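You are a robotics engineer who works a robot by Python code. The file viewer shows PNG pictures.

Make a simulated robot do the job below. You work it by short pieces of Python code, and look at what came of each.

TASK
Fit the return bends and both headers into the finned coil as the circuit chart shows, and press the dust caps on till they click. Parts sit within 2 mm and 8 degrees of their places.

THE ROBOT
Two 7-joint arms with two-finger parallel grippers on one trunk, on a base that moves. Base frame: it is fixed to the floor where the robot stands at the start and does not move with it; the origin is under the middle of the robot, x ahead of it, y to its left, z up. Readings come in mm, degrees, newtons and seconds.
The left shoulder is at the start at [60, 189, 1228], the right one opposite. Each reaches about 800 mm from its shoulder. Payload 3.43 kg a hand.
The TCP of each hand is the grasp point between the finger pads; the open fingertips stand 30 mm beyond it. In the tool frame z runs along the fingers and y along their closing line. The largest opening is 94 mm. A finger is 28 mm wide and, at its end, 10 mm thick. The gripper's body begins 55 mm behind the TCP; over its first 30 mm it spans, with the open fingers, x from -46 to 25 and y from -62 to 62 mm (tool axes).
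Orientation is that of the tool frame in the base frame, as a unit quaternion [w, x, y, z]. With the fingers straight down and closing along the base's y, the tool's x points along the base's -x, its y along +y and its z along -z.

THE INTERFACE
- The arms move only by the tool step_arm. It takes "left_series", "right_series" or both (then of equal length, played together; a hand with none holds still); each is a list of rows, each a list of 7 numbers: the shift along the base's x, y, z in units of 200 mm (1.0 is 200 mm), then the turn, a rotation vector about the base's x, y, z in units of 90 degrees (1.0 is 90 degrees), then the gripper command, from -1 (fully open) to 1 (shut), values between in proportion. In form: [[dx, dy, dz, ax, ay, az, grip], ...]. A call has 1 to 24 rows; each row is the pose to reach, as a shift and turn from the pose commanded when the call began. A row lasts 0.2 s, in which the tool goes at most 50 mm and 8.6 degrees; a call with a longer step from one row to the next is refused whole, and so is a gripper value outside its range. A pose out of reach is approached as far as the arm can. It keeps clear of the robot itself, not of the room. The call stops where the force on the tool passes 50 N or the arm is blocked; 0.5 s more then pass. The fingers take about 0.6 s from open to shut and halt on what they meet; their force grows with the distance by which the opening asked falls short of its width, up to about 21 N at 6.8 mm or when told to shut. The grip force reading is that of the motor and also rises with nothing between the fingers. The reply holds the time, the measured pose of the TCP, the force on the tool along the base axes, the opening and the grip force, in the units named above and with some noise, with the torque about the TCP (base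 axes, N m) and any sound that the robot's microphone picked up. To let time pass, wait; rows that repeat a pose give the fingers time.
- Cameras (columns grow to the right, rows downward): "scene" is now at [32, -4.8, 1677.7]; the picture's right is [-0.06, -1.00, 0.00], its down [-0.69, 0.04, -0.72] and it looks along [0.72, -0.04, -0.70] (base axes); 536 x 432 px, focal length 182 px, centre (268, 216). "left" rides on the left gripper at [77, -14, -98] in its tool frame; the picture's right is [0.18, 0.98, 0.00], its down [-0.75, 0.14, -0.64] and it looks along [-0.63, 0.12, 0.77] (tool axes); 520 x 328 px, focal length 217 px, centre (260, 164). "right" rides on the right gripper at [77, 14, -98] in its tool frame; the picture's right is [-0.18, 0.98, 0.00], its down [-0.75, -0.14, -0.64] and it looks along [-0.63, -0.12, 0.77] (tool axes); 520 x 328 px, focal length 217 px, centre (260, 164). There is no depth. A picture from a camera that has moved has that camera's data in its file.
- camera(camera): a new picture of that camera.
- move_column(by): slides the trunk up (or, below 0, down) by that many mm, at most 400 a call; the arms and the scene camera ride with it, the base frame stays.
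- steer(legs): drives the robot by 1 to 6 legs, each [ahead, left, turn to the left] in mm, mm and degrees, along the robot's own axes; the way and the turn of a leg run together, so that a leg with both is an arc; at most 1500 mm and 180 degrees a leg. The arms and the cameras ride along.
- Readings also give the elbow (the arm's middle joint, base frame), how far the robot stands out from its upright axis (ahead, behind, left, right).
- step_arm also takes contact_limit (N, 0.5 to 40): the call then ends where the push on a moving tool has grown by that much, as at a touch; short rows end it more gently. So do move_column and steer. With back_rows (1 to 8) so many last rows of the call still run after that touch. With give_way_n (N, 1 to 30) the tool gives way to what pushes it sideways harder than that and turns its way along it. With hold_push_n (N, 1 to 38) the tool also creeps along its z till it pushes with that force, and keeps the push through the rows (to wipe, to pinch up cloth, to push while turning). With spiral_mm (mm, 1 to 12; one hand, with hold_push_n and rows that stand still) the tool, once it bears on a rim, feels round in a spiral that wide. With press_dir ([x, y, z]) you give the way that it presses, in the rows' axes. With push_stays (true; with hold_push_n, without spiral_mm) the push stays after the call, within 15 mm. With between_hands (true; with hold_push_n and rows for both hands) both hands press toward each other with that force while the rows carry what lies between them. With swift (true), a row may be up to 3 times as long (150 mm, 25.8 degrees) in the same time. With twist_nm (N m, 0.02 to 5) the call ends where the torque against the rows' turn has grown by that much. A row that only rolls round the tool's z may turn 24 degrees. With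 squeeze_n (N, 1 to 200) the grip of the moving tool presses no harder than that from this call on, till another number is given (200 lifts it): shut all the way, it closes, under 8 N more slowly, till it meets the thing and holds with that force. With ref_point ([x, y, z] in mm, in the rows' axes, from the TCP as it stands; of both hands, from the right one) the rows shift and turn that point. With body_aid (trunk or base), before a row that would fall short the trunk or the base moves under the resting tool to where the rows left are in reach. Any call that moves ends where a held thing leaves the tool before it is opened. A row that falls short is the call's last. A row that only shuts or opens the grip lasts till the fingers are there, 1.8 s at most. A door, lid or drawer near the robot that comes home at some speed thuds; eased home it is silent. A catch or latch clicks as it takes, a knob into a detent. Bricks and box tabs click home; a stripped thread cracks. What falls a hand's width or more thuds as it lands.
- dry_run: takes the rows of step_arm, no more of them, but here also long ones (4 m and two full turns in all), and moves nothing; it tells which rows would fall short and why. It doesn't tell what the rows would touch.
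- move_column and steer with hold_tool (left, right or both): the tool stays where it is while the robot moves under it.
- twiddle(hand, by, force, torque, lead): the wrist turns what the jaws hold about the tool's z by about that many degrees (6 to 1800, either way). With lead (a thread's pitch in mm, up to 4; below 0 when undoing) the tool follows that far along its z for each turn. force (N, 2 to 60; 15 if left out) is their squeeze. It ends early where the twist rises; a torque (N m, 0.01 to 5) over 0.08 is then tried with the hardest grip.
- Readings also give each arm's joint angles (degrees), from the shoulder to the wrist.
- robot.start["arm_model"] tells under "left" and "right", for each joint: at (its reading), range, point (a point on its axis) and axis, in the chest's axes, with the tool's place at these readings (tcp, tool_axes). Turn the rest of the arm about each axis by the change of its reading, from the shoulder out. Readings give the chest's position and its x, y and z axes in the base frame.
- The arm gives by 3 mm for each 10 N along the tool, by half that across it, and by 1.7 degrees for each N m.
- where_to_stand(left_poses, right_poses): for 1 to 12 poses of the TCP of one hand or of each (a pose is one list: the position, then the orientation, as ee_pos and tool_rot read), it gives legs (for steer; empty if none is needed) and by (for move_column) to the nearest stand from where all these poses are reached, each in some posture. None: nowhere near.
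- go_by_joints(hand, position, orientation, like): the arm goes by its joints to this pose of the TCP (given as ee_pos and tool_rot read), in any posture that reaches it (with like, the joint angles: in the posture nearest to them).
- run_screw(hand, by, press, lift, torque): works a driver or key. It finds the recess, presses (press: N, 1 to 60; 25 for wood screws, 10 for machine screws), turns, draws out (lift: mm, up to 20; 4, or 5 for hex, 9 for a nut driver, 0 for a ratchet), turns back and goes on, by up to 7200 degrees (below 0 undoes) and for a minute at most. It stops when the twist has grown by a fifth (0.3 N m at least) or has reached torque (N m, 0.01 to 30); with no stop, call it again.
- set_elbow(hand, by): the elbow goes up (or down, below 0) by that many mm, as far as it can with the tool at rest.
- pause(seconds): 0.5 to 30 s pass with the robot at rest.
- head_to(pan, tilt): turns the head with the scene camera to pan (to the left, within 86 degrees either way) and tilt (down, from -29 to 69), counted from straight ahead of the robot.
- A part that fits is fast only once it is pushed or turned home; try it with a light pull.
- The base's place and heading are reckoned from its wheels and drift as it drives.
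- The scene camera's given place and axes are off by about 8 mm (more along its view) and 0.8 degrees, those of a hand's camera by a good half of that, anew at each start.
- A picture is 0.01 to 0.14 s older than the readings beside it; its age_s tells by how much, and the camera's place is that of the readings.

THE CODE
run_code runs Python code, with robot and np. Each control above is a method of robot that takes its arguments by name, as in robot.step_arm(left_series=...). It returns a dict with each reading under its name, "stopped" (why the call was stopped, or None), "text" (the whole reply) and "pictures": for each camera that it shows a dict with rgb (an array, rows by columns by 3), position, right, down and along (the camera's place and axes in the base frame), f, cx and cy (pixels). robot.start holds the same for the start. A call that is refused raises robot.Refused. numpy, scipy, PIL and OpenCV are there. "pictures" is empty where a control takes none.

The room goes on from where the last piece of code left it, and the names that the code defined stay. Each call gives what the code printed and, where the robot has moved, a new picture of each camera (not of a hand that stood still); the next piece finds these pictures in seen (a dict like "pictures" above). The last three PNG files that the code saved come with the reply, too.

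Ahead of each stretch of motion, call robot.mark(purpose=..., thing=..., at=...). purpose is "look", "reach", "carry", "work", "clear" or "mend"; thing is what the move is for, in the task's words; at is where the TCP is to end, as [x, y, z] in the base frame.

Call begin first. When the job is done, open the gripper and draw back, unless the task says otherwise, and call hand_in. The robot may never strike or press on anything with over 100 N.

Request:
begin()

```text
The code runs in /workdir/runs/start0.
t: 0.0
left_ee_pos: [449.3, 169.4, 1098.1]
left_tool_rot: [-0.001, 0.0, 1.0, -0.001]
left_ft_force: [-0.6, -0.8, -0.6]
left_ft_torque: [0.01, -0.01, -0.01]
left_finger_gap: 93.8
left_grasp_force: 0.1
left_joint angles: [-2.8, 25.5, 7.4, 106.0, 0.0, 41.0, 2.8]
left_elbow: [244.3, 181.7, 1484.4]
right_ee_pos: [323.8, -133.4, 1016.3]
right_tool_rot: [-0.001, 0.0, 1.0, 0.0]
right_ft_force: [0.6, 0.0, 0.2]
right_ft_torque: [-0.03, 0.01, 0.02]
right_finger_gap: 94.0
right_grasp_force: 0.1
right_joint angles: [-11.9, 14.6, 27.2, 124.9, 0.0, 13.2, 11.9]
right_elbow: [228.9, -154.4, 1476.0]
trunk travel left (down, up): [-800.0, 190.0]
robot x, y, heading: [-1.1, -1.7, -0.1]
stands out: [495.0, 230.0, 258.0, 266.0]
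chest position: [2.5, 0.0, 1227.9]
chest axes: [[1.0, 0.0, -0.0015], [0.0, 1.0, -0.0001], [0.0015, 0.0001, 1.0]]
head pan, tilt: [-3.2, 44.0]
at 0 s; pictures: scene, right, left
```

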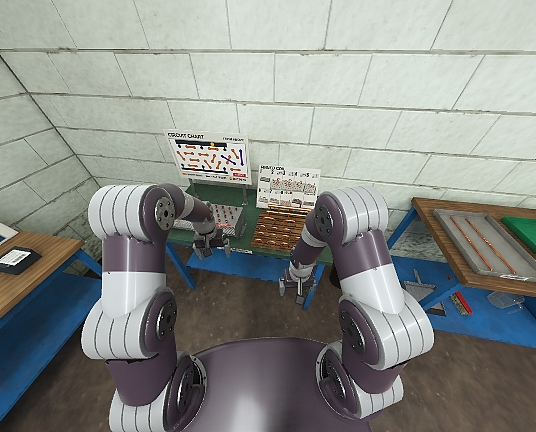

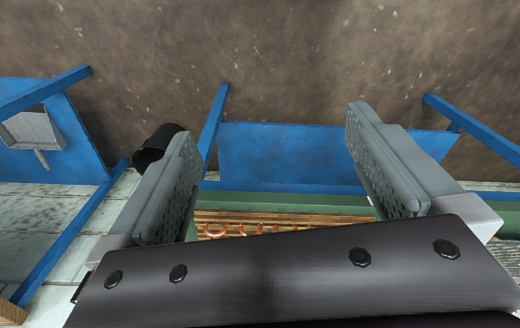

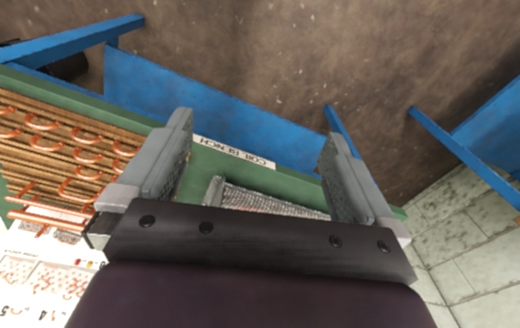

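```python
from PIL import Image
import cv2, json
s=robot.start
print(s.keys())
print(s['text'] if 'text' in s else '')
for k,v in s['pictures'].items():
    print(k,{a:(b if a!='rgb' else b.shape) for a,b in v.items()})
print(s['arm_model'])
def zoom(img,box,k,name):
    x0,y0,x1,y1=box
    Image.fromarray(img[y0:y1,x0:x1]).resize(((x1-x0)*k,(y1-y0)*k),Image.LANCZOS).save(name)
zoom(s['pictures']['scene']['rgb'],(150,115,340,275),7,'a.png')
```

```text
dict_keys(['stopped', 'text', 't', 'left_ee_pos', 'left_tool_rot', 'left_ft_force', 'left_ft_torque', 'left_finger_gap', 'left_grasp_force', 'left_joint angles', 'left_elbow', 'right_ee_pos', 'right_tool_rot', 'right_ft_force', 'right_ft_torque', 'right_finger_gap', 'right_grasp_force', 'right_joint angles', 'right_elbow', 'trunk travel left (down, up)', 'robot x, y, heading', 'stands out', 'chest position', 'chest axes', 'head pan, tilt', 'pictures', 'arm_model'])
t: 0.0
left_ee_pos: [449.3, 169.4, 1098.1]
left_tool_rot: [-0.001, 0.0, 1.0, -0.001]
left_ft_force: [-0.6, -0.8, -0.6]
left_ft_torque: [0.01, -0.01, -0.01]
left_finger_gap: 93.8
left_grasp_force: 0.1
left_joint angles: [-2.8, 25.5, 7.4, 106.0, 0.0, 41.0, 2.8]
left_elbow: [244.3, 181.7, 1484.4]
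right_ee_pos: [323.8, -133.4, 1016.3]
right_tool_rot: [-0.001, 0.0, 1.0, 0.0]
right_ft_force: [0.6, 0.0, 0.2]
right_ft_torque: [-0.03, 0.01, 0.02]
right_finger_gap: 94.0
right_grasp_force: 0.1
right_joint angles: [-11.9, 14.6, 27.2, 124.9, 0.0, 13.2, 11.9]
right_elbow: [228.9, -154.4, 1476.0]
trunk travel left (down, up): [-800.0, 190.0]
robot x, y, heading: [-1.1, -1.7, -0.1]
stands out: [495.0, 230.0, 258.0, 266.0]
chest position: [2.5, 0.0, 1227.9]
chest axes: [[1.0, 0.0, -0.0015], [0.0, 1.0, -0.0001], [0.0015, 0.0001, 1.0]]
head pan, tilt: [-3.2, 44.0]
scene {'position': array([  32. ,   -4.8, 1677.7]), 'right': array([-5.600e-02, -9.984e-01,  2.000e-04]), 'down': array([-0.694 ,  0.0388, -0.7189]), 'along': array([ 0.7178, -0.0404, -0.6951]), 'f': 182.1, 'cx': 268.0, 'cy': 216.0, 'age_s': 0.032, 'rgb': (432, 536, 3)}
right {'position': array([ 247.3, -119.2, 1114.7]), 'right': array([ 0.1834,  0.983 , -0.001 ]), 'down': array([ 0.7548, -0.1403,  0.6407]), 'along': array([ 0.6297, -0.1182, -0.7678]), 'f': 217.3, 'cx': 260.0, 'cy': 164.0, 'age_s': 0.043, 'rgb': (328, 520, 3)}
left {'position': array([ 372.8,  155.6, 1195.3]), 'right': array([-1.841e-01,  9.829e-01, -1.000e-04]), 'down': array([0.754 , 0.1412, 0.6416]), 'along': array([ 0.6306,  0.118 , -0.7671]), 'f': 217.3, 'cx': 260.0, 'cy': 164.0, 'age_s': 0.031, 'rgb': (328, 520, 3)}
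{'left': {'at': [-2.83, 25.53, 7.45, 106.0, -0.01, 40.99, 2.84], 'range': [[-129.0, 129.0], [-18.0, 155.0], [-26.0, 95.0], [2.0, 147.0], [-164.0, 164.0], [-115.0, 55.0], [-172.0, 172.0]], 'point': [[58.3, 188.7, -99.5], [58.2, 188.7, 0.5], [126.3, 185.3, 143.9], [241.5, 179.6, 258.3], [324.5, 175.5, 215.9], [445.2, 169.5, 77.3], [445.4, 169.5, 7.3]], 'axis': [[-0.0015, -0.0001, 1.0], [0.0494, 0.9988, 0.0002], [0.0494, 0.9988, 0.0002], [0.0494, 0.9988, 0.0002], [-0.6566, 0.0324, 0.7535], [0.0495, 0.9988, 0.0003], [-0.0019, -0.0002, 1.0]], 'slides': [False, False, False, False, False, False, False], 'tcp': [445.6, 169.6, -127.7], 'tool_axes': [[-1.0, 0.0, -0.0019], [0.0, 1.0, 0.0002], [0.0019, 0.0002, -1.0]]}, 'right': {'at': [-11.88, 14.65, 27.22, 124.87, -0.03, 13.25, 11.9], 'range': [[-129.0, 129.0], [-18.0, 155.0], [-26.0, 95.0], [2.0, 147.0], [-164.0, 164.0], [-115.0, 55.0], [-172.0, 172.0]], 'point': [[58.3, -189.0, -99.5], [58.2, -189.0, 0.5], [97.2, -180.7, 154.1], [226.1, -153.6, 249.4], [278.6, -142.6, 173.2], [320.2, -133.9, -5.8], [320.3, -133.9, -75.8]], 'axis': [[0.0015, 0.0001, -1.0], [-0.2058, 0.9786, -0.0002], [-0.2058, 0.9786, -0.0002], [-0.2058, 0.9786, -0.0002], [0.226, 0.0473, -0.973], [-0.2063, 0.9785, -0.0003], [0.0018, 0.0001, -1.0]], 'slides': [False, False, False, False, False, False, False], 'tcp': [320.6, -133.8, -210.8], 'tool_axes': [[-1.0, -0.0001, -0.0018], [-0.0001, 1.0, 0.0001], [0.0018, 0.0001, -1.0]]}}
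at 0 s; pictures: a.png
```

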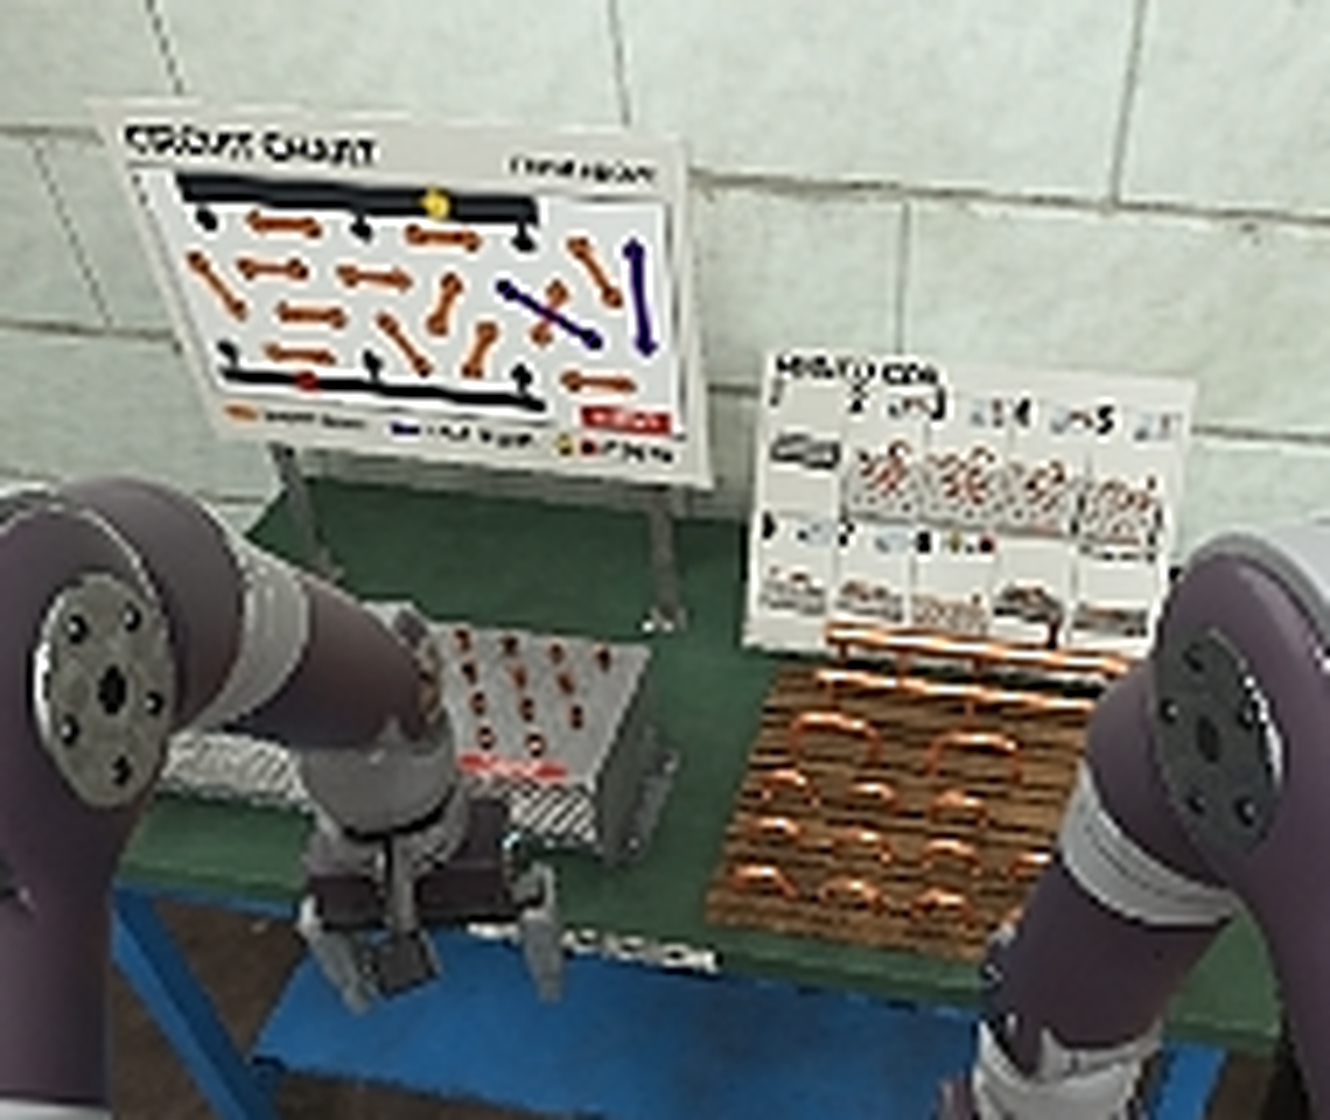

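```python
def up(img,k,name,rot=False,box=None):
    if box: 
        x0,y0,x1,y1=box; img=img[y0:y1,x0:x1]
    if rot: img=img[::-1,::-1]
    Image.fromarray(np.ascontiguousarray(img)).resize((img.shape[1]*k,img.shape[0]*k),Image.BICUBIC).save(name)
up(s['pictures']['left']['rgb'],3,'a.png')
up(s['pictures']['right']['rgb'],3,'b.png')
up(s['pictures']['scene']['rgb'],3,'c.png')
```

```text
at 0 s; pictures: a.png, b.png, c.png
```

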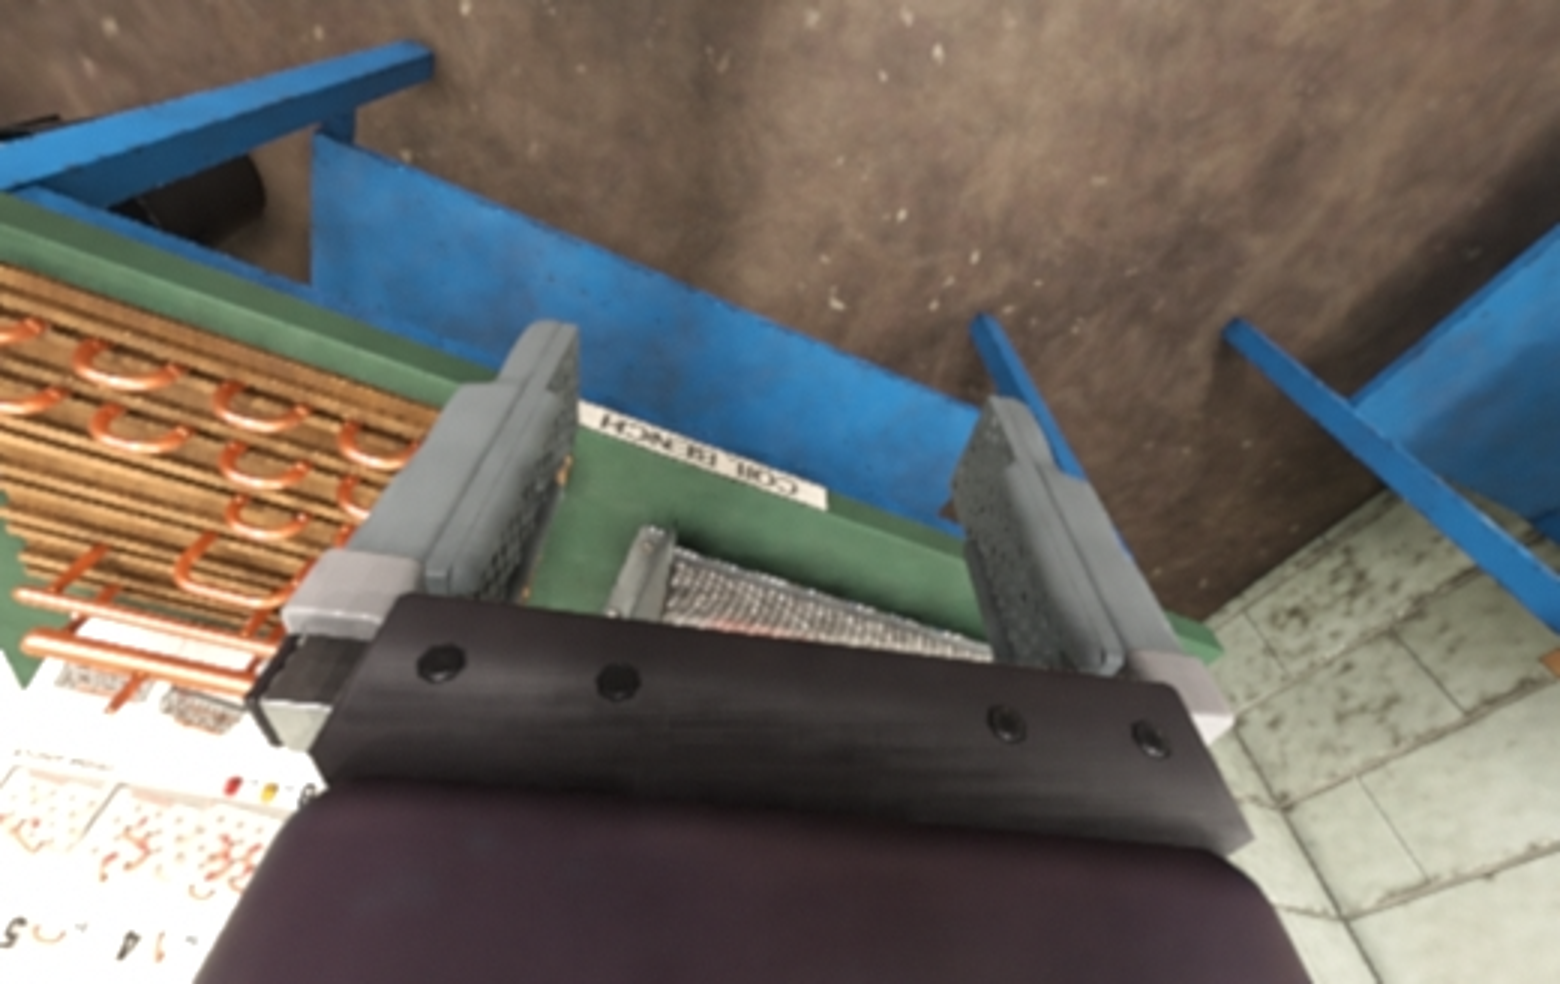

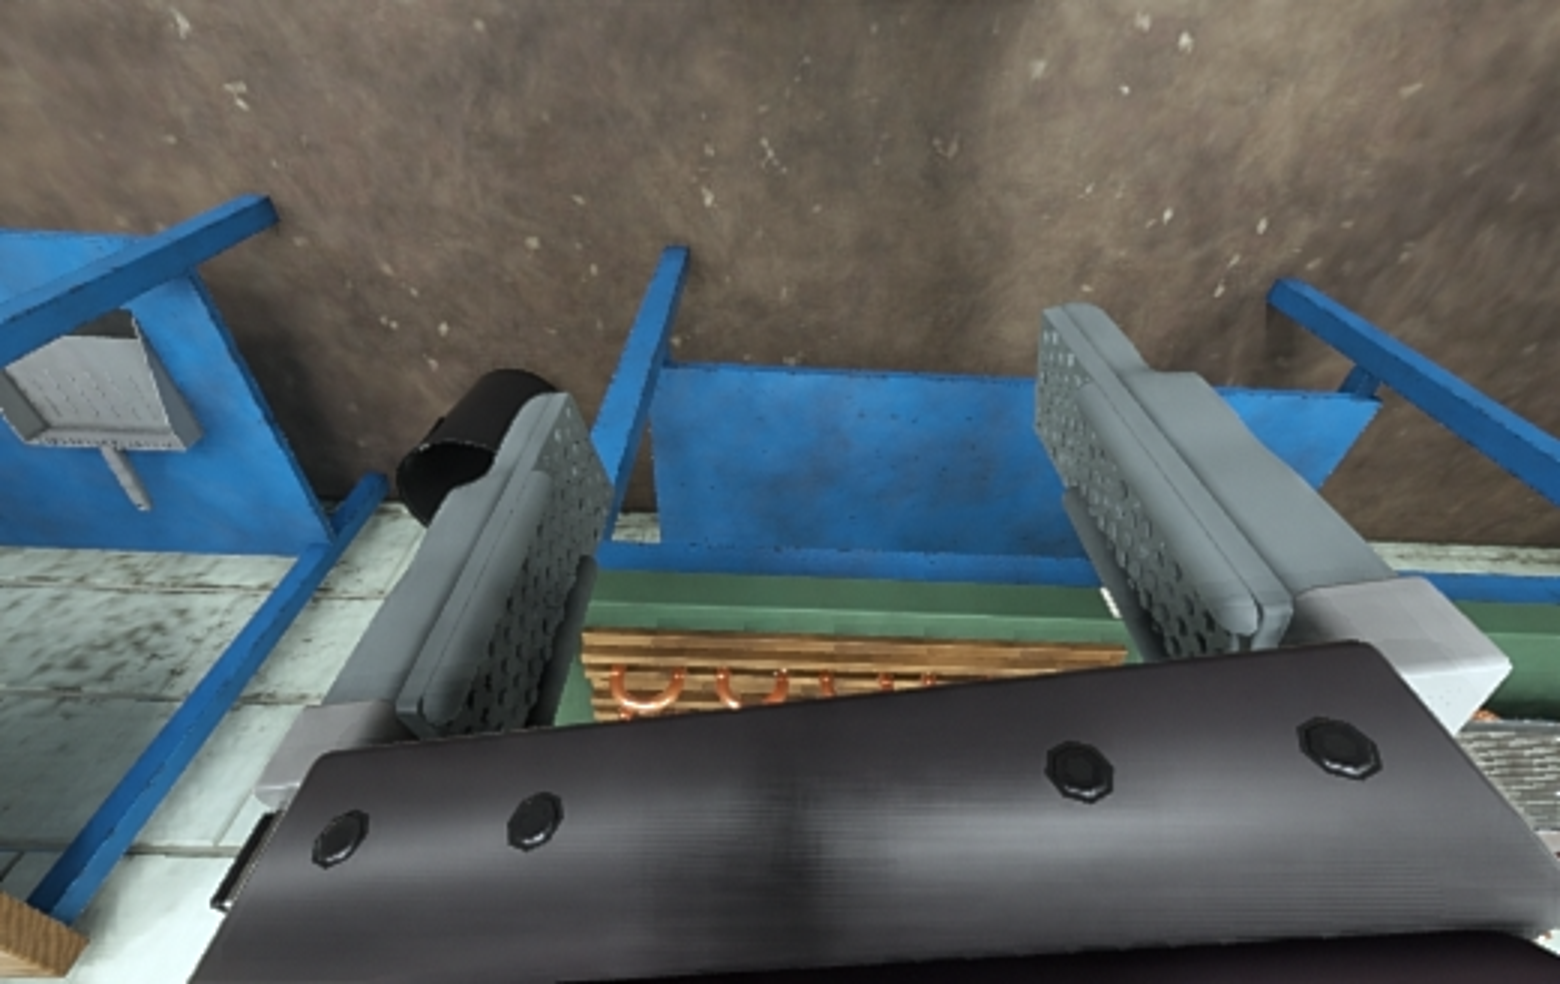

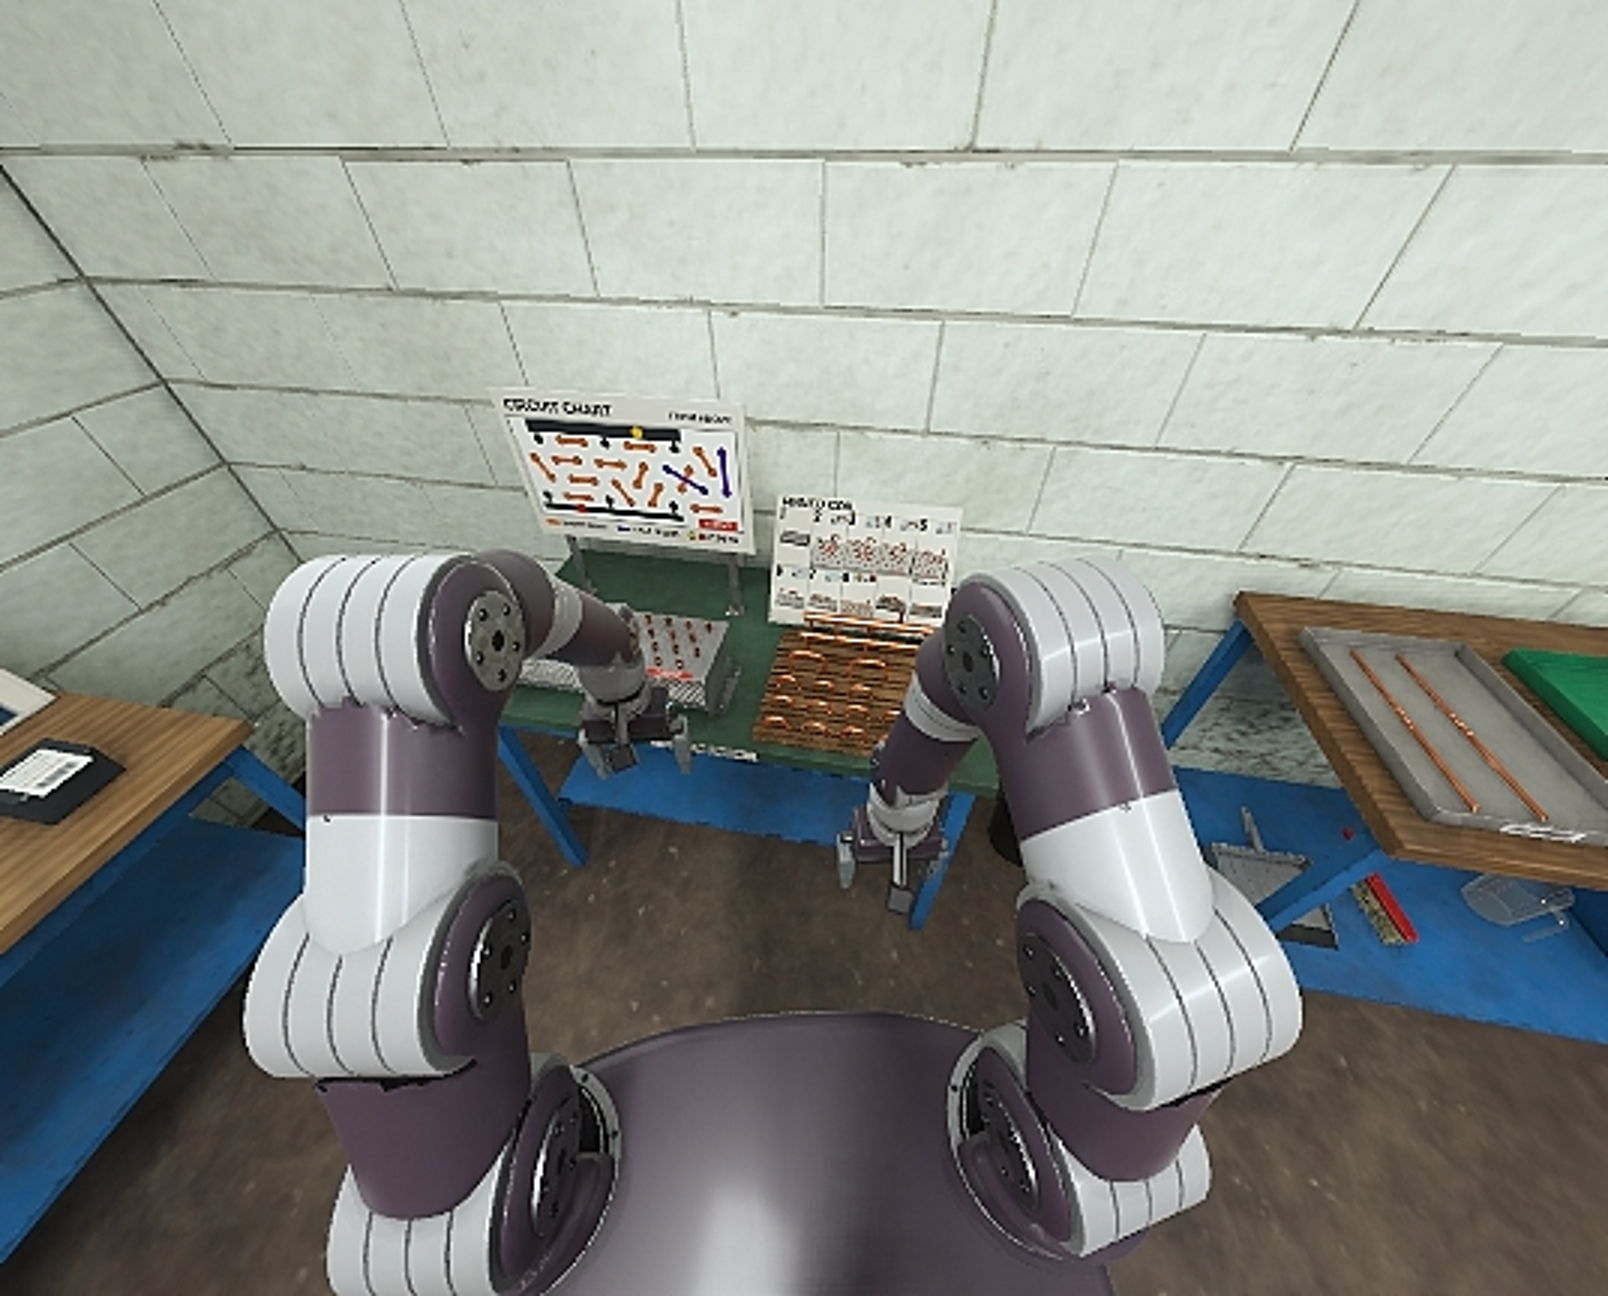

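```python
from scipy.spatial.transform import Rotation as Rot
from scipy.optimize import least_squares
np.set_printoptions(precision=2,suppress=True,linewidth=150)
def ray(p,u,v):
    d=np.array(p['along'])+np.array(p['right'])*(u-p['cx'])/p['f']+np.array(p['down'])*(v-p['cy'])/p['f']
    return np.array(p['position'],float),d/np.linalg.norm(d)
def proj(p,X):
    d=np.asarray(X,float)-p['position']; z=d@p['along']
    return np.stack([p['cx']+p['f']*(d@p['right'])/z,p['cy']+p['f']*(d@p['down'])/z],-1)
def onz(p,u,v,z):
    o,d=ray(p,u,v); return o+d*(z-o[2])/d[2]
def tri(obs):
    A=np.zeros((3,3));b=np.zeros(3)
    for p,u,v in obs:
        o,d=ray(p,u,v);M=np.eye(3)-np.outer(d,d);A+=M;b+=M@o
    X=np.linalg.solve(A,b)
    return X,[np.round(proj(p,X)-[u,v],1) for p,u,v in obs]
P0=s['pictures'];S,L,R_=P0['scene'],P0['left'],P0['right']
z7=lambda a,b:(150+a/7,115+b/7)
print('rack FL',tri([(S,*z7(705,918)),(R_,1127/3,650/3)]))
print('label R',tri([(S,*z7(718,965)),(R_,1105/3,600/3)]))
print('coil foot FR',tri([(S,*z7(625,862)),(L,652/3,530/3)]))
print('bend f2',tri([(S,*z7(855,886)),(L,375/3,462/3)]))
print('bend f3',tri([(S,*z7(942,898)),(L,258/3,425/3)]))
print('legL',tri([(S,578/3,865/3),(L,982/3,317/3),(R_,1285/3,283/3)]))
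print('legR',tri([(S,918/3,927/3),(L,425/3,55/3),(R_,677/3,248/3)]))
```

```text
rack FL (array([669.61,  56.21, 827.88]), [array([ 0.4, -0.4]), array([ 1.1, -1.1])])
label R (array([640.2 ,  46.5 , 804.05]), [array([ 0.5, -0.5]), array([ 1.3, -1.4])])
coil foot FR (array([712.65, 124.02, 847.32]), [array([0.1, 0.1]), array([0.1, 0.3])])
bend f2 (array([684.45, -65.04, 842.41]), [array([-0.1, -0.4]), array([-0.1, -1.1])])
bend f3 (array([ 669.82, -135.77,  839.41]), [array([-0.1, -0.3]), array([ 0. , -0.9])])
legL (array([823.23, 636.94,  40.05]), [array([ 1.1, -1.6]), array([ 1.8, -0.7]), array([-0.2, -1.5])])
legR (array([ 607.  , -374.39,  -43.47]), [array([-0.3, -0.6]), array([-0. ,  0.2]), array([-0.5, -1.1])])
at 0 s; pictures: none, as the robot has not moved
```

```python
for n,(a,b,z) in {'bench front L':(125,850,812),'bench front R':(1275,1030,812),'coil top FR':(592,790,900),'coil top BR':(650,648,900),'coil top FL?':(165,738,900),
 'rack FL':(705,918,825),'rack BL':(780,672,825),'chart foot R':(662,625,812),'chart foot L':(325,575,812),'howto BL':(745,648,812),'bench BL':(290,480,812)}.items():
    print(n,onz(S,*z7(a,b),z))
print('shelf FL',tri([(S,560/3,797/3),(R_,1383/3,402/3)]))
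print('shelf FR',tri([(L,315/3,135/3),(R_,655/3,366/3)]))
print('hdr1 right end',tri([(S,*z7(1095,708)),(L,20/3,595/3)]))
print('long bend R',tri([(S,*z7(975,738)),(L,235/3,595/3)]))
ims=[robot.camera(camera='scene')['pictures']['scene']['rgb'].astype(float) for i in range(6)]
print(np.std(ims,0).mean())
m=np.mean(ims,0).astype(np.uint8)
zoom(m,(160,122,256,192),14,'a.png')
zoom(m,(250,158,330,215),16,'b.png')
```

```text
bench front L [780.41 567.61 812.  ]
bench front R [ 547.38 -382.04  812.  ]
coil top FR [747.8  147.61 900.  ]
coil top BR [922.27 107.6  900.  ]
coil top FL? [828.55 517.1  900.  ]
rack FL [669.06  58.88 825.  ]
rack BL [964.88 -11.66 825.  ]
chart foot R [1058.82  109.34  812.  ]
chart foot L [1164.    480.52  812.  ]
howto BL [1017.57   22.99  812.  ]
bench BL [1352.21  563.79  812.  ]
shelf FL (array([877.12, 623.98, 328.57]), [array([ 0.4, -0.8]), array([ 0.7, -1.6])])
shelf FR (array([ 652.34, -371.49,  305.67]), [array([-0.4,  0.5]), array([ 0.2, -0.5])])
hdr1 right end (array([ 800.91, -282.66,  908.81]), [array([0.4, 1.2]), array([0.5, 3.9])])
long bend R (array([ 823.12, -183.17,  864.63]), [array([0.1, 0.1]), array([0.1, 0.4])])
0.662525216553864
at 0 s; pictures: a.png, b.png
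```

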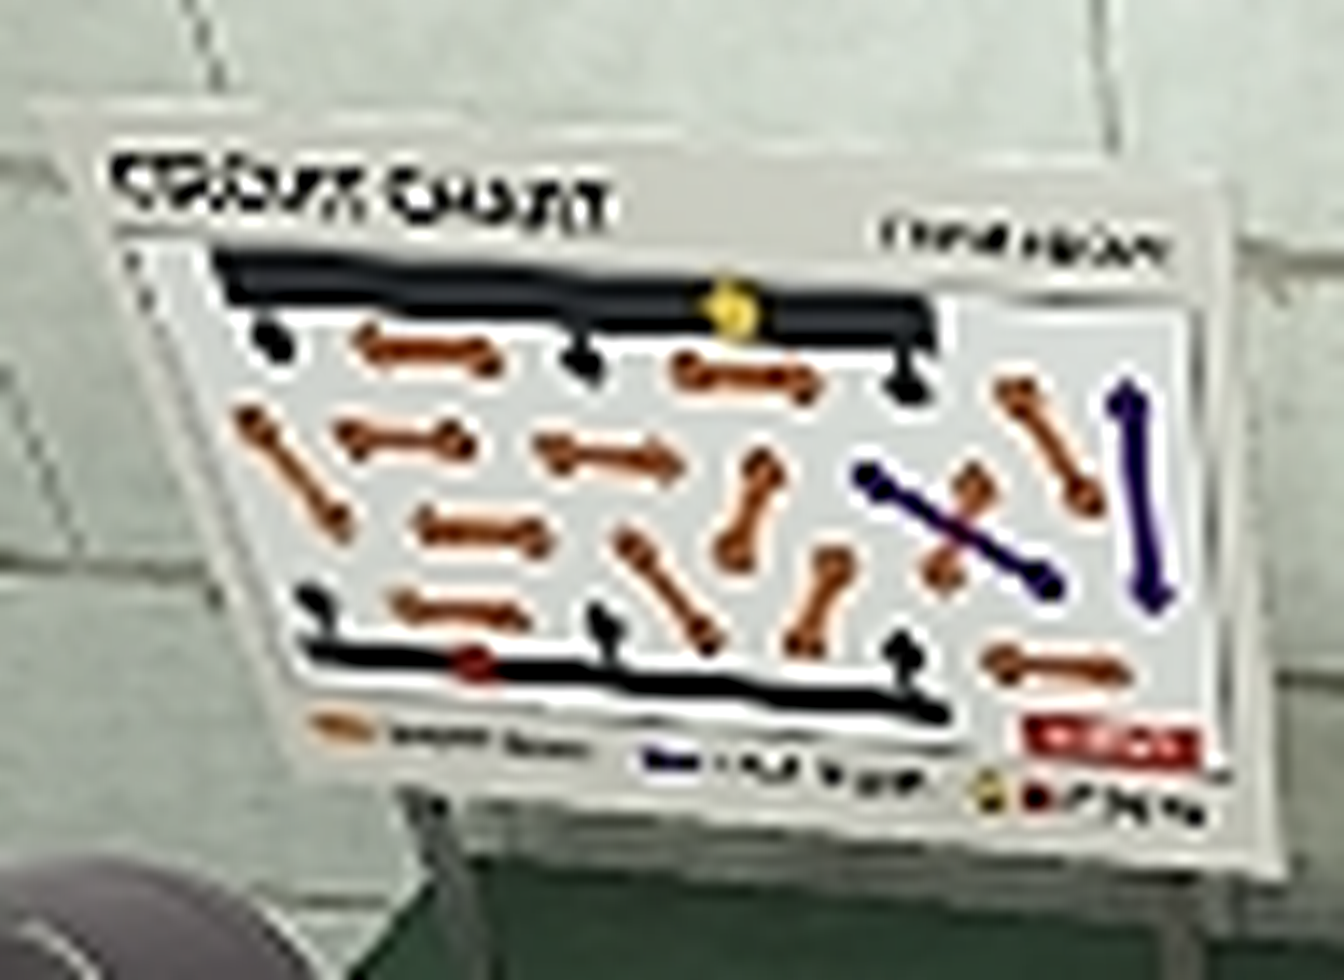

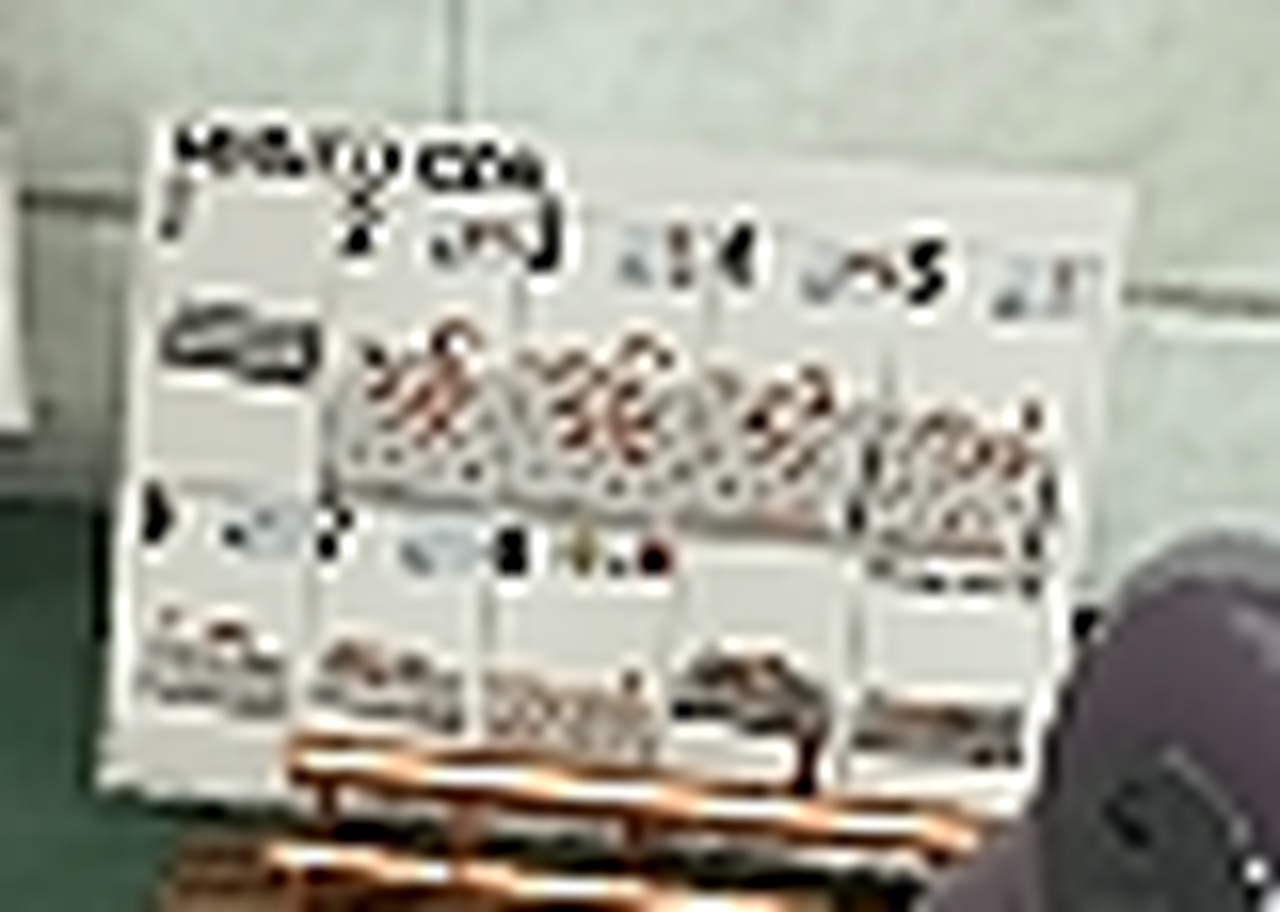

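```python
print('rack FR',onz(R_,583/3,633/3,825), 'left table', onz(S,248/3,722/3,800))
th=np.radians(-13)
Rz=lambda a:np.array([[np.cos(a),-np.sin(a)],[np.sin(a),np.cos(a)]])
tgt=Rz(th)@np.array([370,450.])
leg=Rz(-th/2)@tgt/np.sinc(th/2/np.pi)
print(tgt,leg)
at=np.r_[tgt+Rz(th)@np.array([324,-133]),1016]
robot.mark(purpose='reach',thing='return bends and finned coil',at=at.tolist())
r=robot.steer(legs=[[float(leg[0]),float(leg[1]),-13]])
print(r['text'])
```

```text
rack FR [ 587.03 -324.46  825.  ] left table [ 785.8 1081.4  800. ]
[461.74 355.23] [419.46 406.09]
t: 3.8
left_ee_pos: [936.0, 428.7, 1098.5]
left_tool_rot: [-0.002, 0.112, 0.994, 0.001]
left_ft_force: [0.6, 0.1, -0.7]
left_ft_torque: [0.01, -0.02, 0.0]
left_finger_gap: 93.8
left_grasp_force: 0.1
left_joint angles: [-2.8, 25.6, 7.4, 105.9, 0.0, 41.1, 2.8]
left_elbow: [738.2, 481.7, 1489.1]
right_ee_pos: [746.8, 159.9, 1015.3]
right_tool_rot: [-0.001, 0.111, 0.994, 0.0]
right_ft_force: [-0.1, 0.5, 0.1]
right_ft_torque: [0.0, -0.01, 0.02]
right_finger_gap: 94.0
right_grasp_force: 0.0
right_joint angles: [-11.9, 14.7, 27.2, 124.8, 0.0, 13.4, 11.9]
right_elbow: [648.7, 160.0, 1479.7]
trunk travel left (down, up): [-800.0, 190.0]
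robot x, y, heading: [461.0, 363.8, -12.8]
stands out: [496.0, 252.0, 258.0, 266.0]
chest position: [463.3, 361.1, 1226.6]
chest axes: [[0.9752, -0.2211, -0.0019], [0.2211, 0.9752, -0.0005], [0.0019, 0.0, 1.0]]
head pan, tilt: [-3.2, 44.0]
at 4 s; pictures: scene, right, left
```

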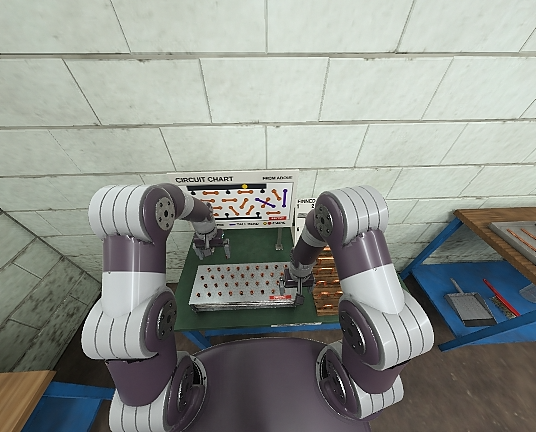

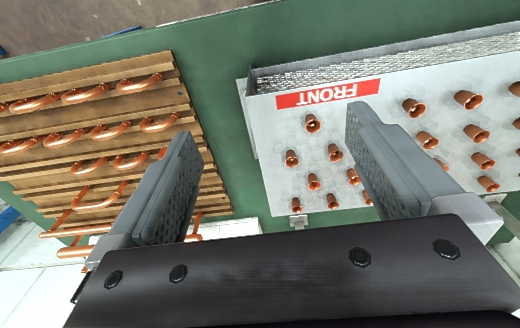

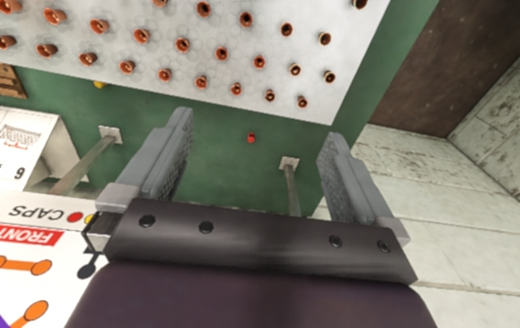

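```python
P1=dict(seen)
def avgpic(cam,n=4):
    ps=[robot.camera(camera=cam) for i in range(n)]
    q=[x['pictures'][cam] for x in ps]
    p=dict(q[0]); p['rgb']=np.mean([x['rgb'].astype(float) for x in q],0).round().astype(np.uint8)
    for k in ('position','right','down','along'): p[k]=np.mean([x[k] for x in q],0)
    return p,ps
p,ps=avgpic('right',6)
print(ps[0].keys()); print(ps[0]['text'])
for x in ps: print(x['pictures']['right']['position'],x['pictures']['right']['along'],x.get('right_ee_pos'),x.get('right_tool_rot'))
P1['right']=p
P1['left'],_=avgpic('left'); P1['scene'],_=avgpic('scene')
up(P1['right']['rgb'],3,'a.png',rot=True)
up(P1['left']['rgb'],3,'b.png',rot=True)
zoom(P1['scene']['rgb'],(160,165,360,335),7,'c.png')
```

```text
dict_keys(['stopped', 'text', 'taken', 'pictures'])
taken
[ 676.3  191.5 1113.9] [ 0.59 -0.26 -0.77] None None
[ 676.3  191.5 1113.9] [ 0.59 -0.26 -0.77] None None
[ 676.3  191.5 1113.9] [ 0.59 -0.26 -0.77] None None
[ 676.3  191.5 1113.9] [ 0.59 -0.26 -0.77] None None
[ 676.3  191.5 1113.9] [ 0.59 -0.26 -0.77] None None
[ 676.3  191.5 1113.9] [ 0.59 -0.26 -0.77] None None
at 4 s; pictures: a.png, b.png, c.png
```

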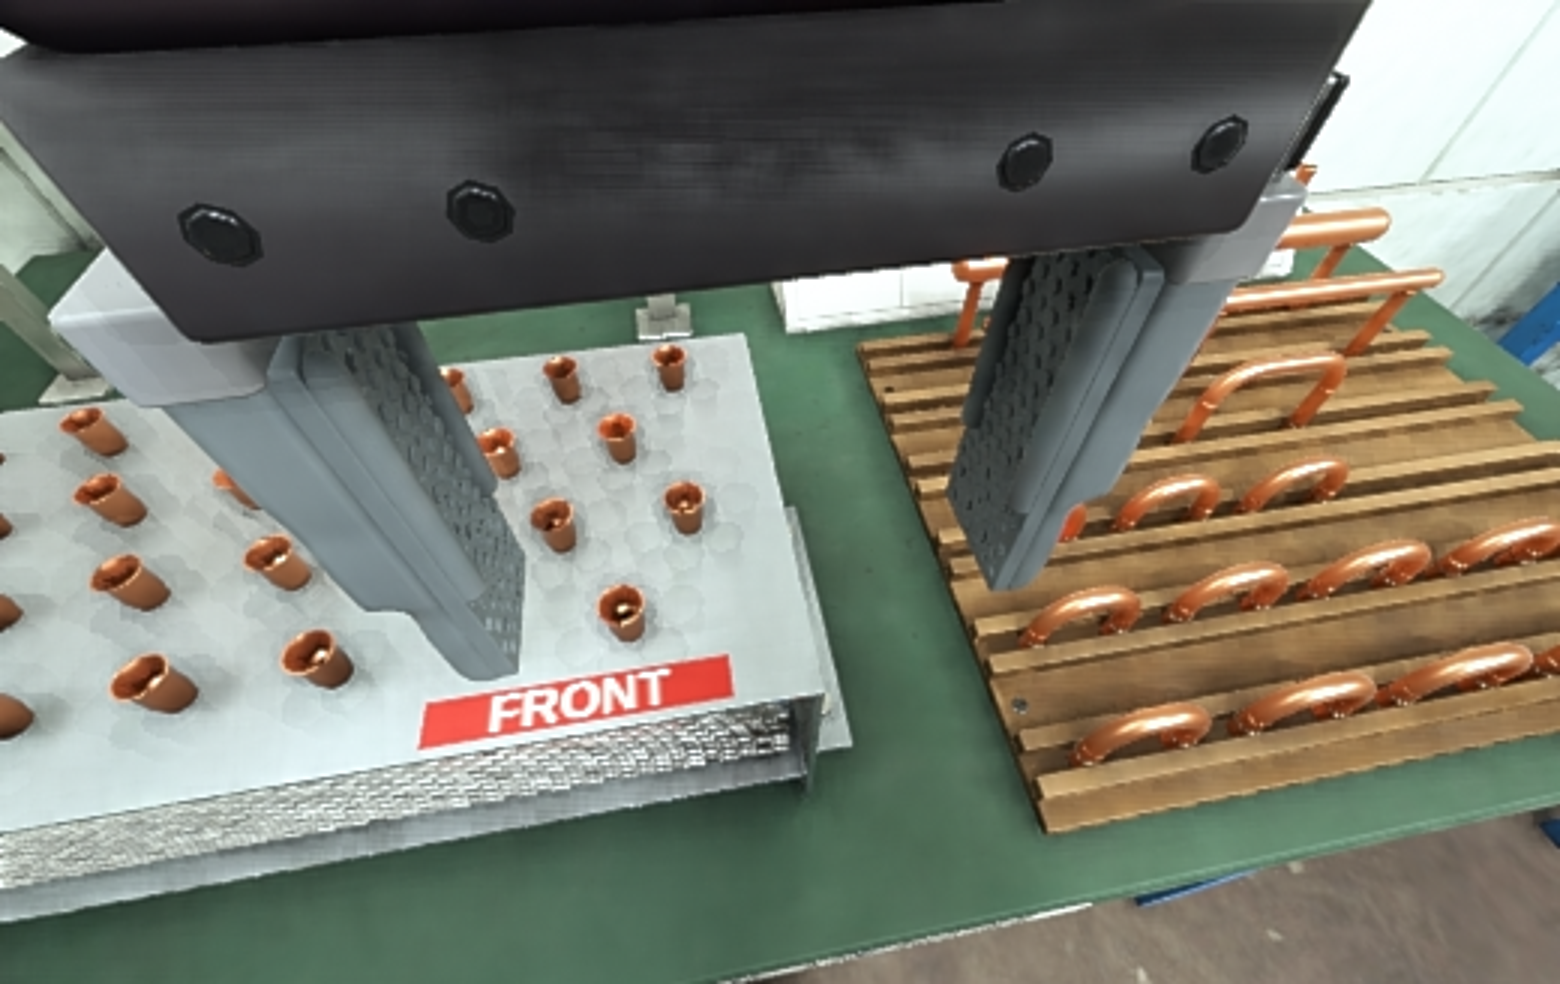

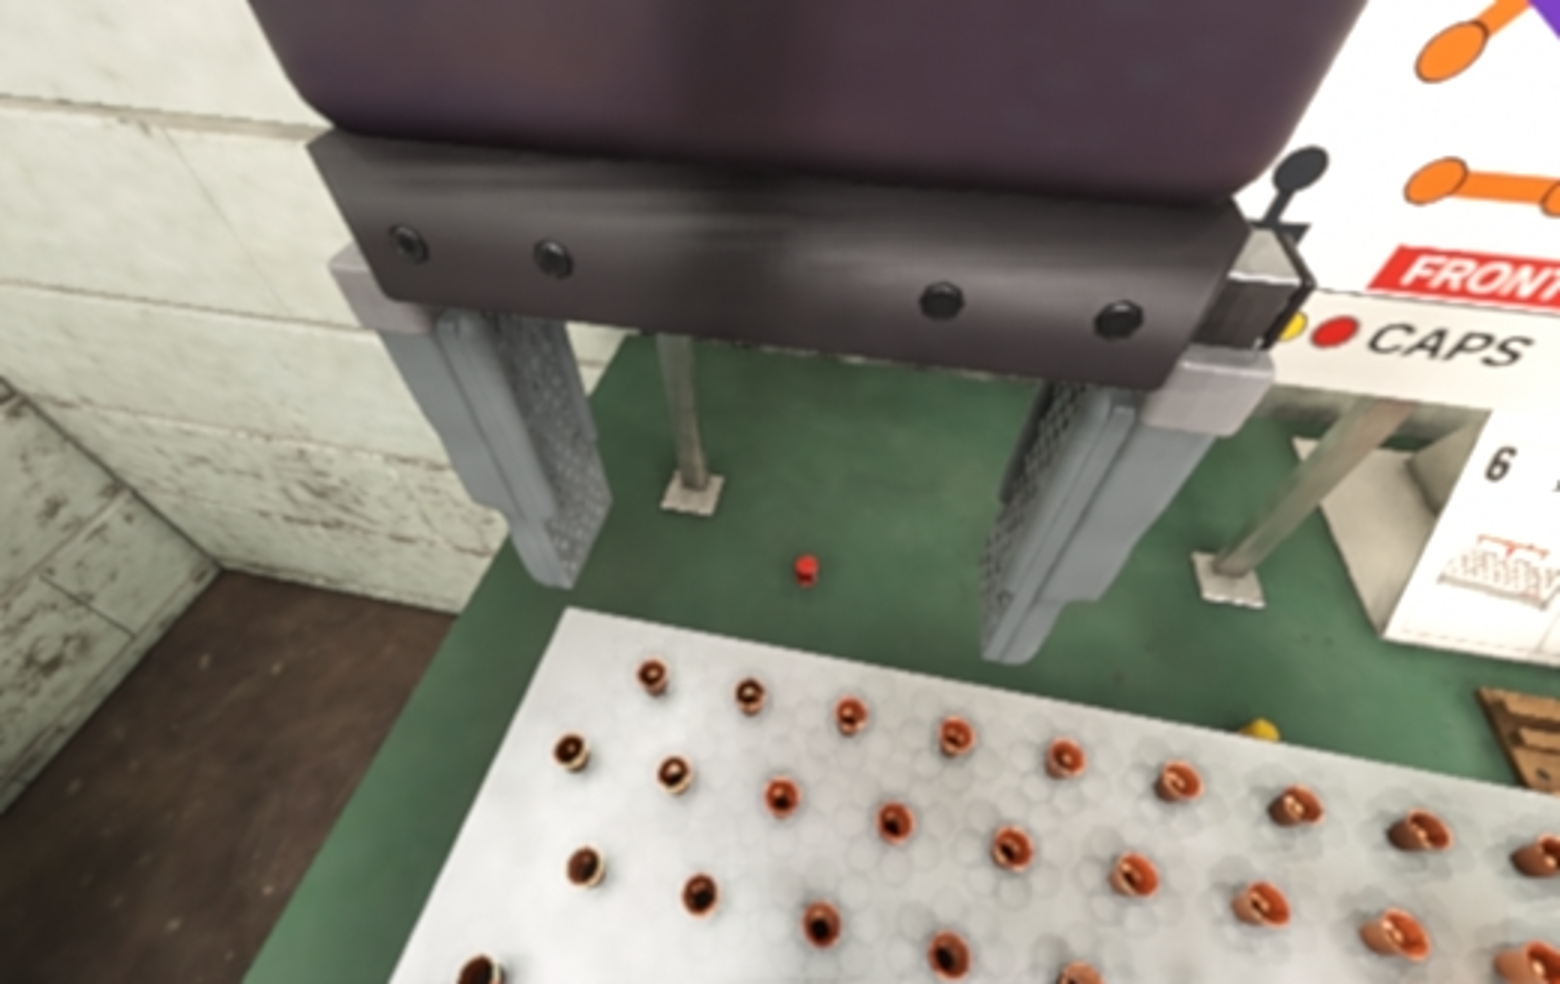

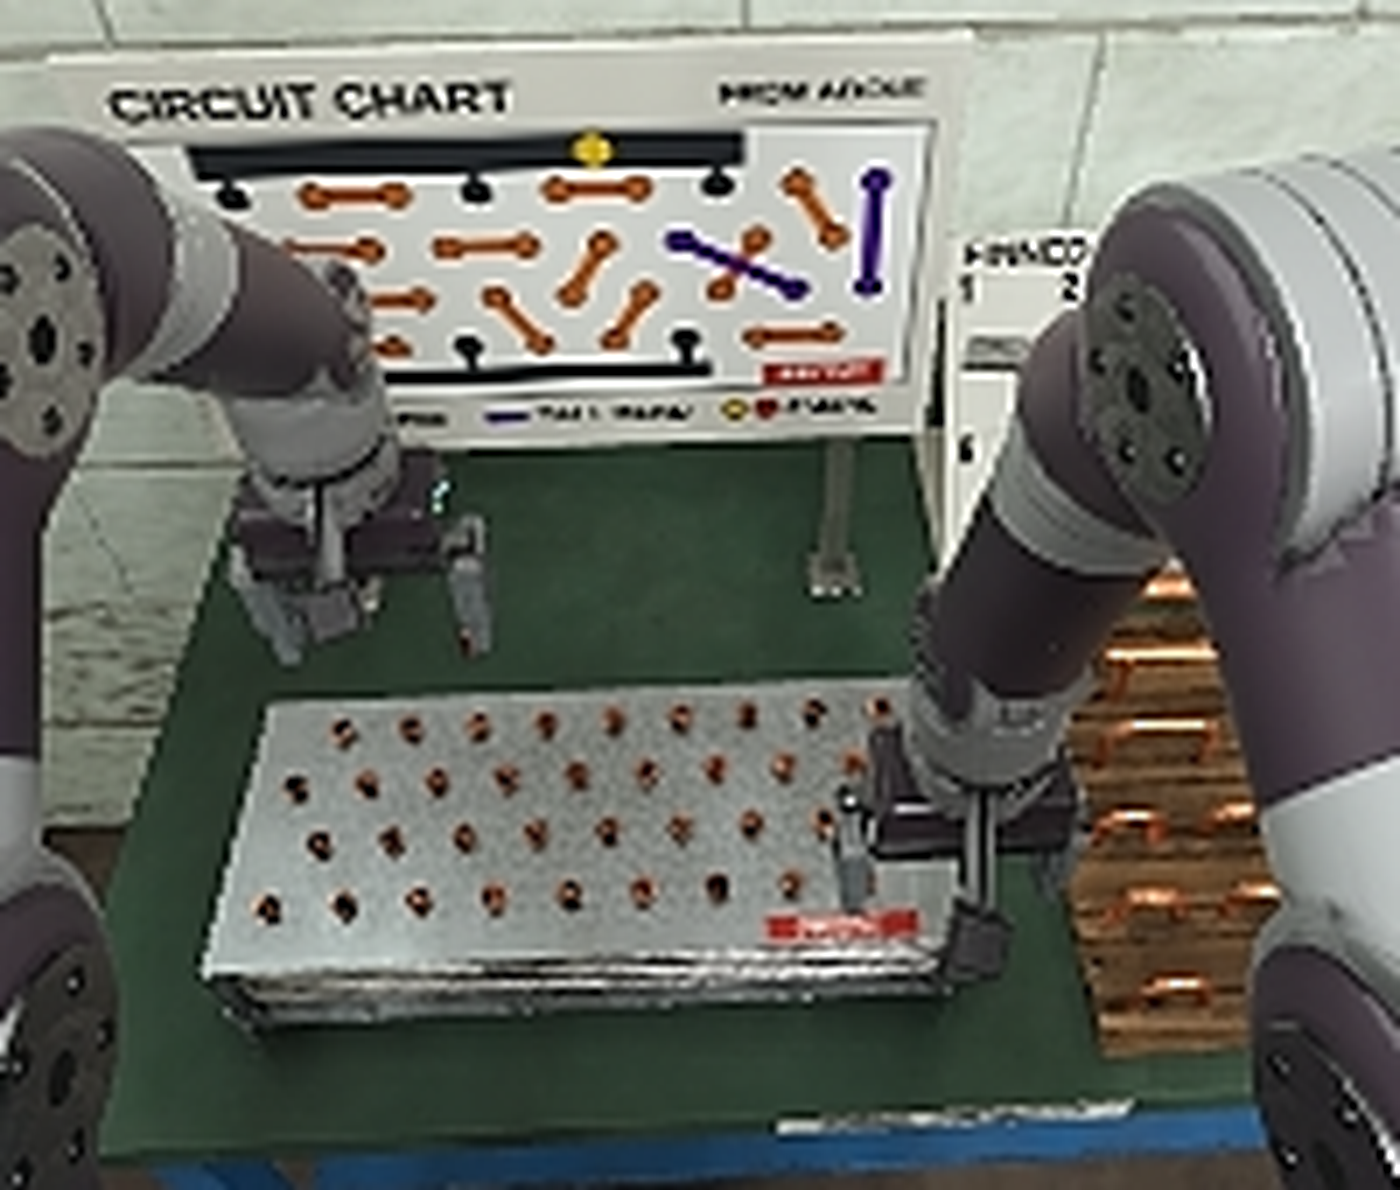

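```python
r3=lambda a,b:(520-a/3,328-b/3)
obsR={(3,8):(621,602),(2,8):(685,494),(2,7):(552,514),(1,8):(617,427),(1,7):(497,440),(0,8):(669,355),(0,7):(561,366),(3,6):(309,652),(3,5):(141,677),(2,5):(271,553),(2,4):(118,573),(1,4):(99,489),(0,3):(85,421)}
obsL={(0,0):(652,674),(0,1):(750,692),(0,2):(851,713),(0,3):(956,734),(0,4):(1066,756),(0,5):(1181,780),(0,6):(1301,804),(0,7):(1426,830),(1,0):(570,749),(1,1):(674,772),(1,2):(782,796),(1,3):(895,821),(1,4):(1013,847),(1,5):(1137,874),(1,6):(1267,904),(1,7):(1402,935),(2,0):(584,865),(2,1):(700,894),(2,2):(822,924),(2,3):(950,955)}
obsS={(0,0):(343,733),(0,8):(880,706),(3,0):(267,908),(3,7):(792,885),(3,6):(717,887),(1,0):(297,788),(2,0):(320,846),(0,4):(614,720),(3,3):(494,899)}
def lat(c,i,j):
    x,y,z,yaw,p,rs=c[:6]
    a=np.array([np.cos(yaw),np.sin(yaw),0]);l=np.array([-np.sin(yaw),np.cos(yaw),0])
    return np.array([x,y,z])+a*(1.5-i)*rs-l*(j-4+(0.25 if i%2==0 else -0.25))*p
def res(c):
    o=[]
    for k,v in obsR.items(): o+=list(proj(P1['right'],lat(c,*k))-r3(*v))
    for k,v in obsL.items(): o+=list(proj(P1['left'],lat(c,*k))-r3(*v))
    for k,v in obsS.items(): o+=list(0.3*(proj(P1['scene'],lat(c,*k))-(160+v[0]/7,165+v[1]/7)))
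    return o
f=least_squares(res,[870,320,900,-0.23,38,33]);print(f.x,np.degrees(f.x[3]),np.std(f.fun))
for nm,ob in (('right',obsR),('left',obsL)):
    def res1(c):
        cc=[c[0],c[1],f.x[2],*c[2:]]
        return np.concatenate([proj(P1[nm],lat(cc,*k))-r3(*v) for k,v in ob.items()])
    g=least_squares(res1,[870,320,-0.23,38,33]);print(nm,g.x,np.degrees(g.x[2]),np.std(g.fun))
coil=f.x.copy()
print('red cap',onz(P1['left'],*r3(806,565),825),'yellow',onz(P1['left'],*r3(1260,732),825))
for k,v in P1['right'].items():
    if k!='rgb': print(k,repr(np.array(v).tolist()))
print(r['right_ee_pos'],r['right_tool_rot'])
```

```text
[884.21 340.69 939.31  -0.24  42.53  37.97] -13.938413155315128 2.0360455562150777
right [884.23 345.11  -0.23  44.72  39.21] -13.216089788429356 0.2578015545262096
left [885.54 340.76  -0.24  41.6   36.12] -13.94538252647384 0.17549891362226594
red cap [1101.91  403.37  825.  ] yellow [979.5  153.06 825.  ]
position [676.3000000000001, 191.5, 1113.8999999999999]
right [0.3979, 0.9173999999999999, -0.0001]
down [0.7044, -0.30540000000000006, 0.6408]
along [0.5878, -0.25499999999999995, -0.7678000000000001]
f 217.3
cx 260.0
cy 164.0
age_s 0.026
[746.8, 159.9, 1015.3] [-0.001, 0.111, 0.994, 0.0]
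at 4 s; pictures: none, as the robot has not moved
```

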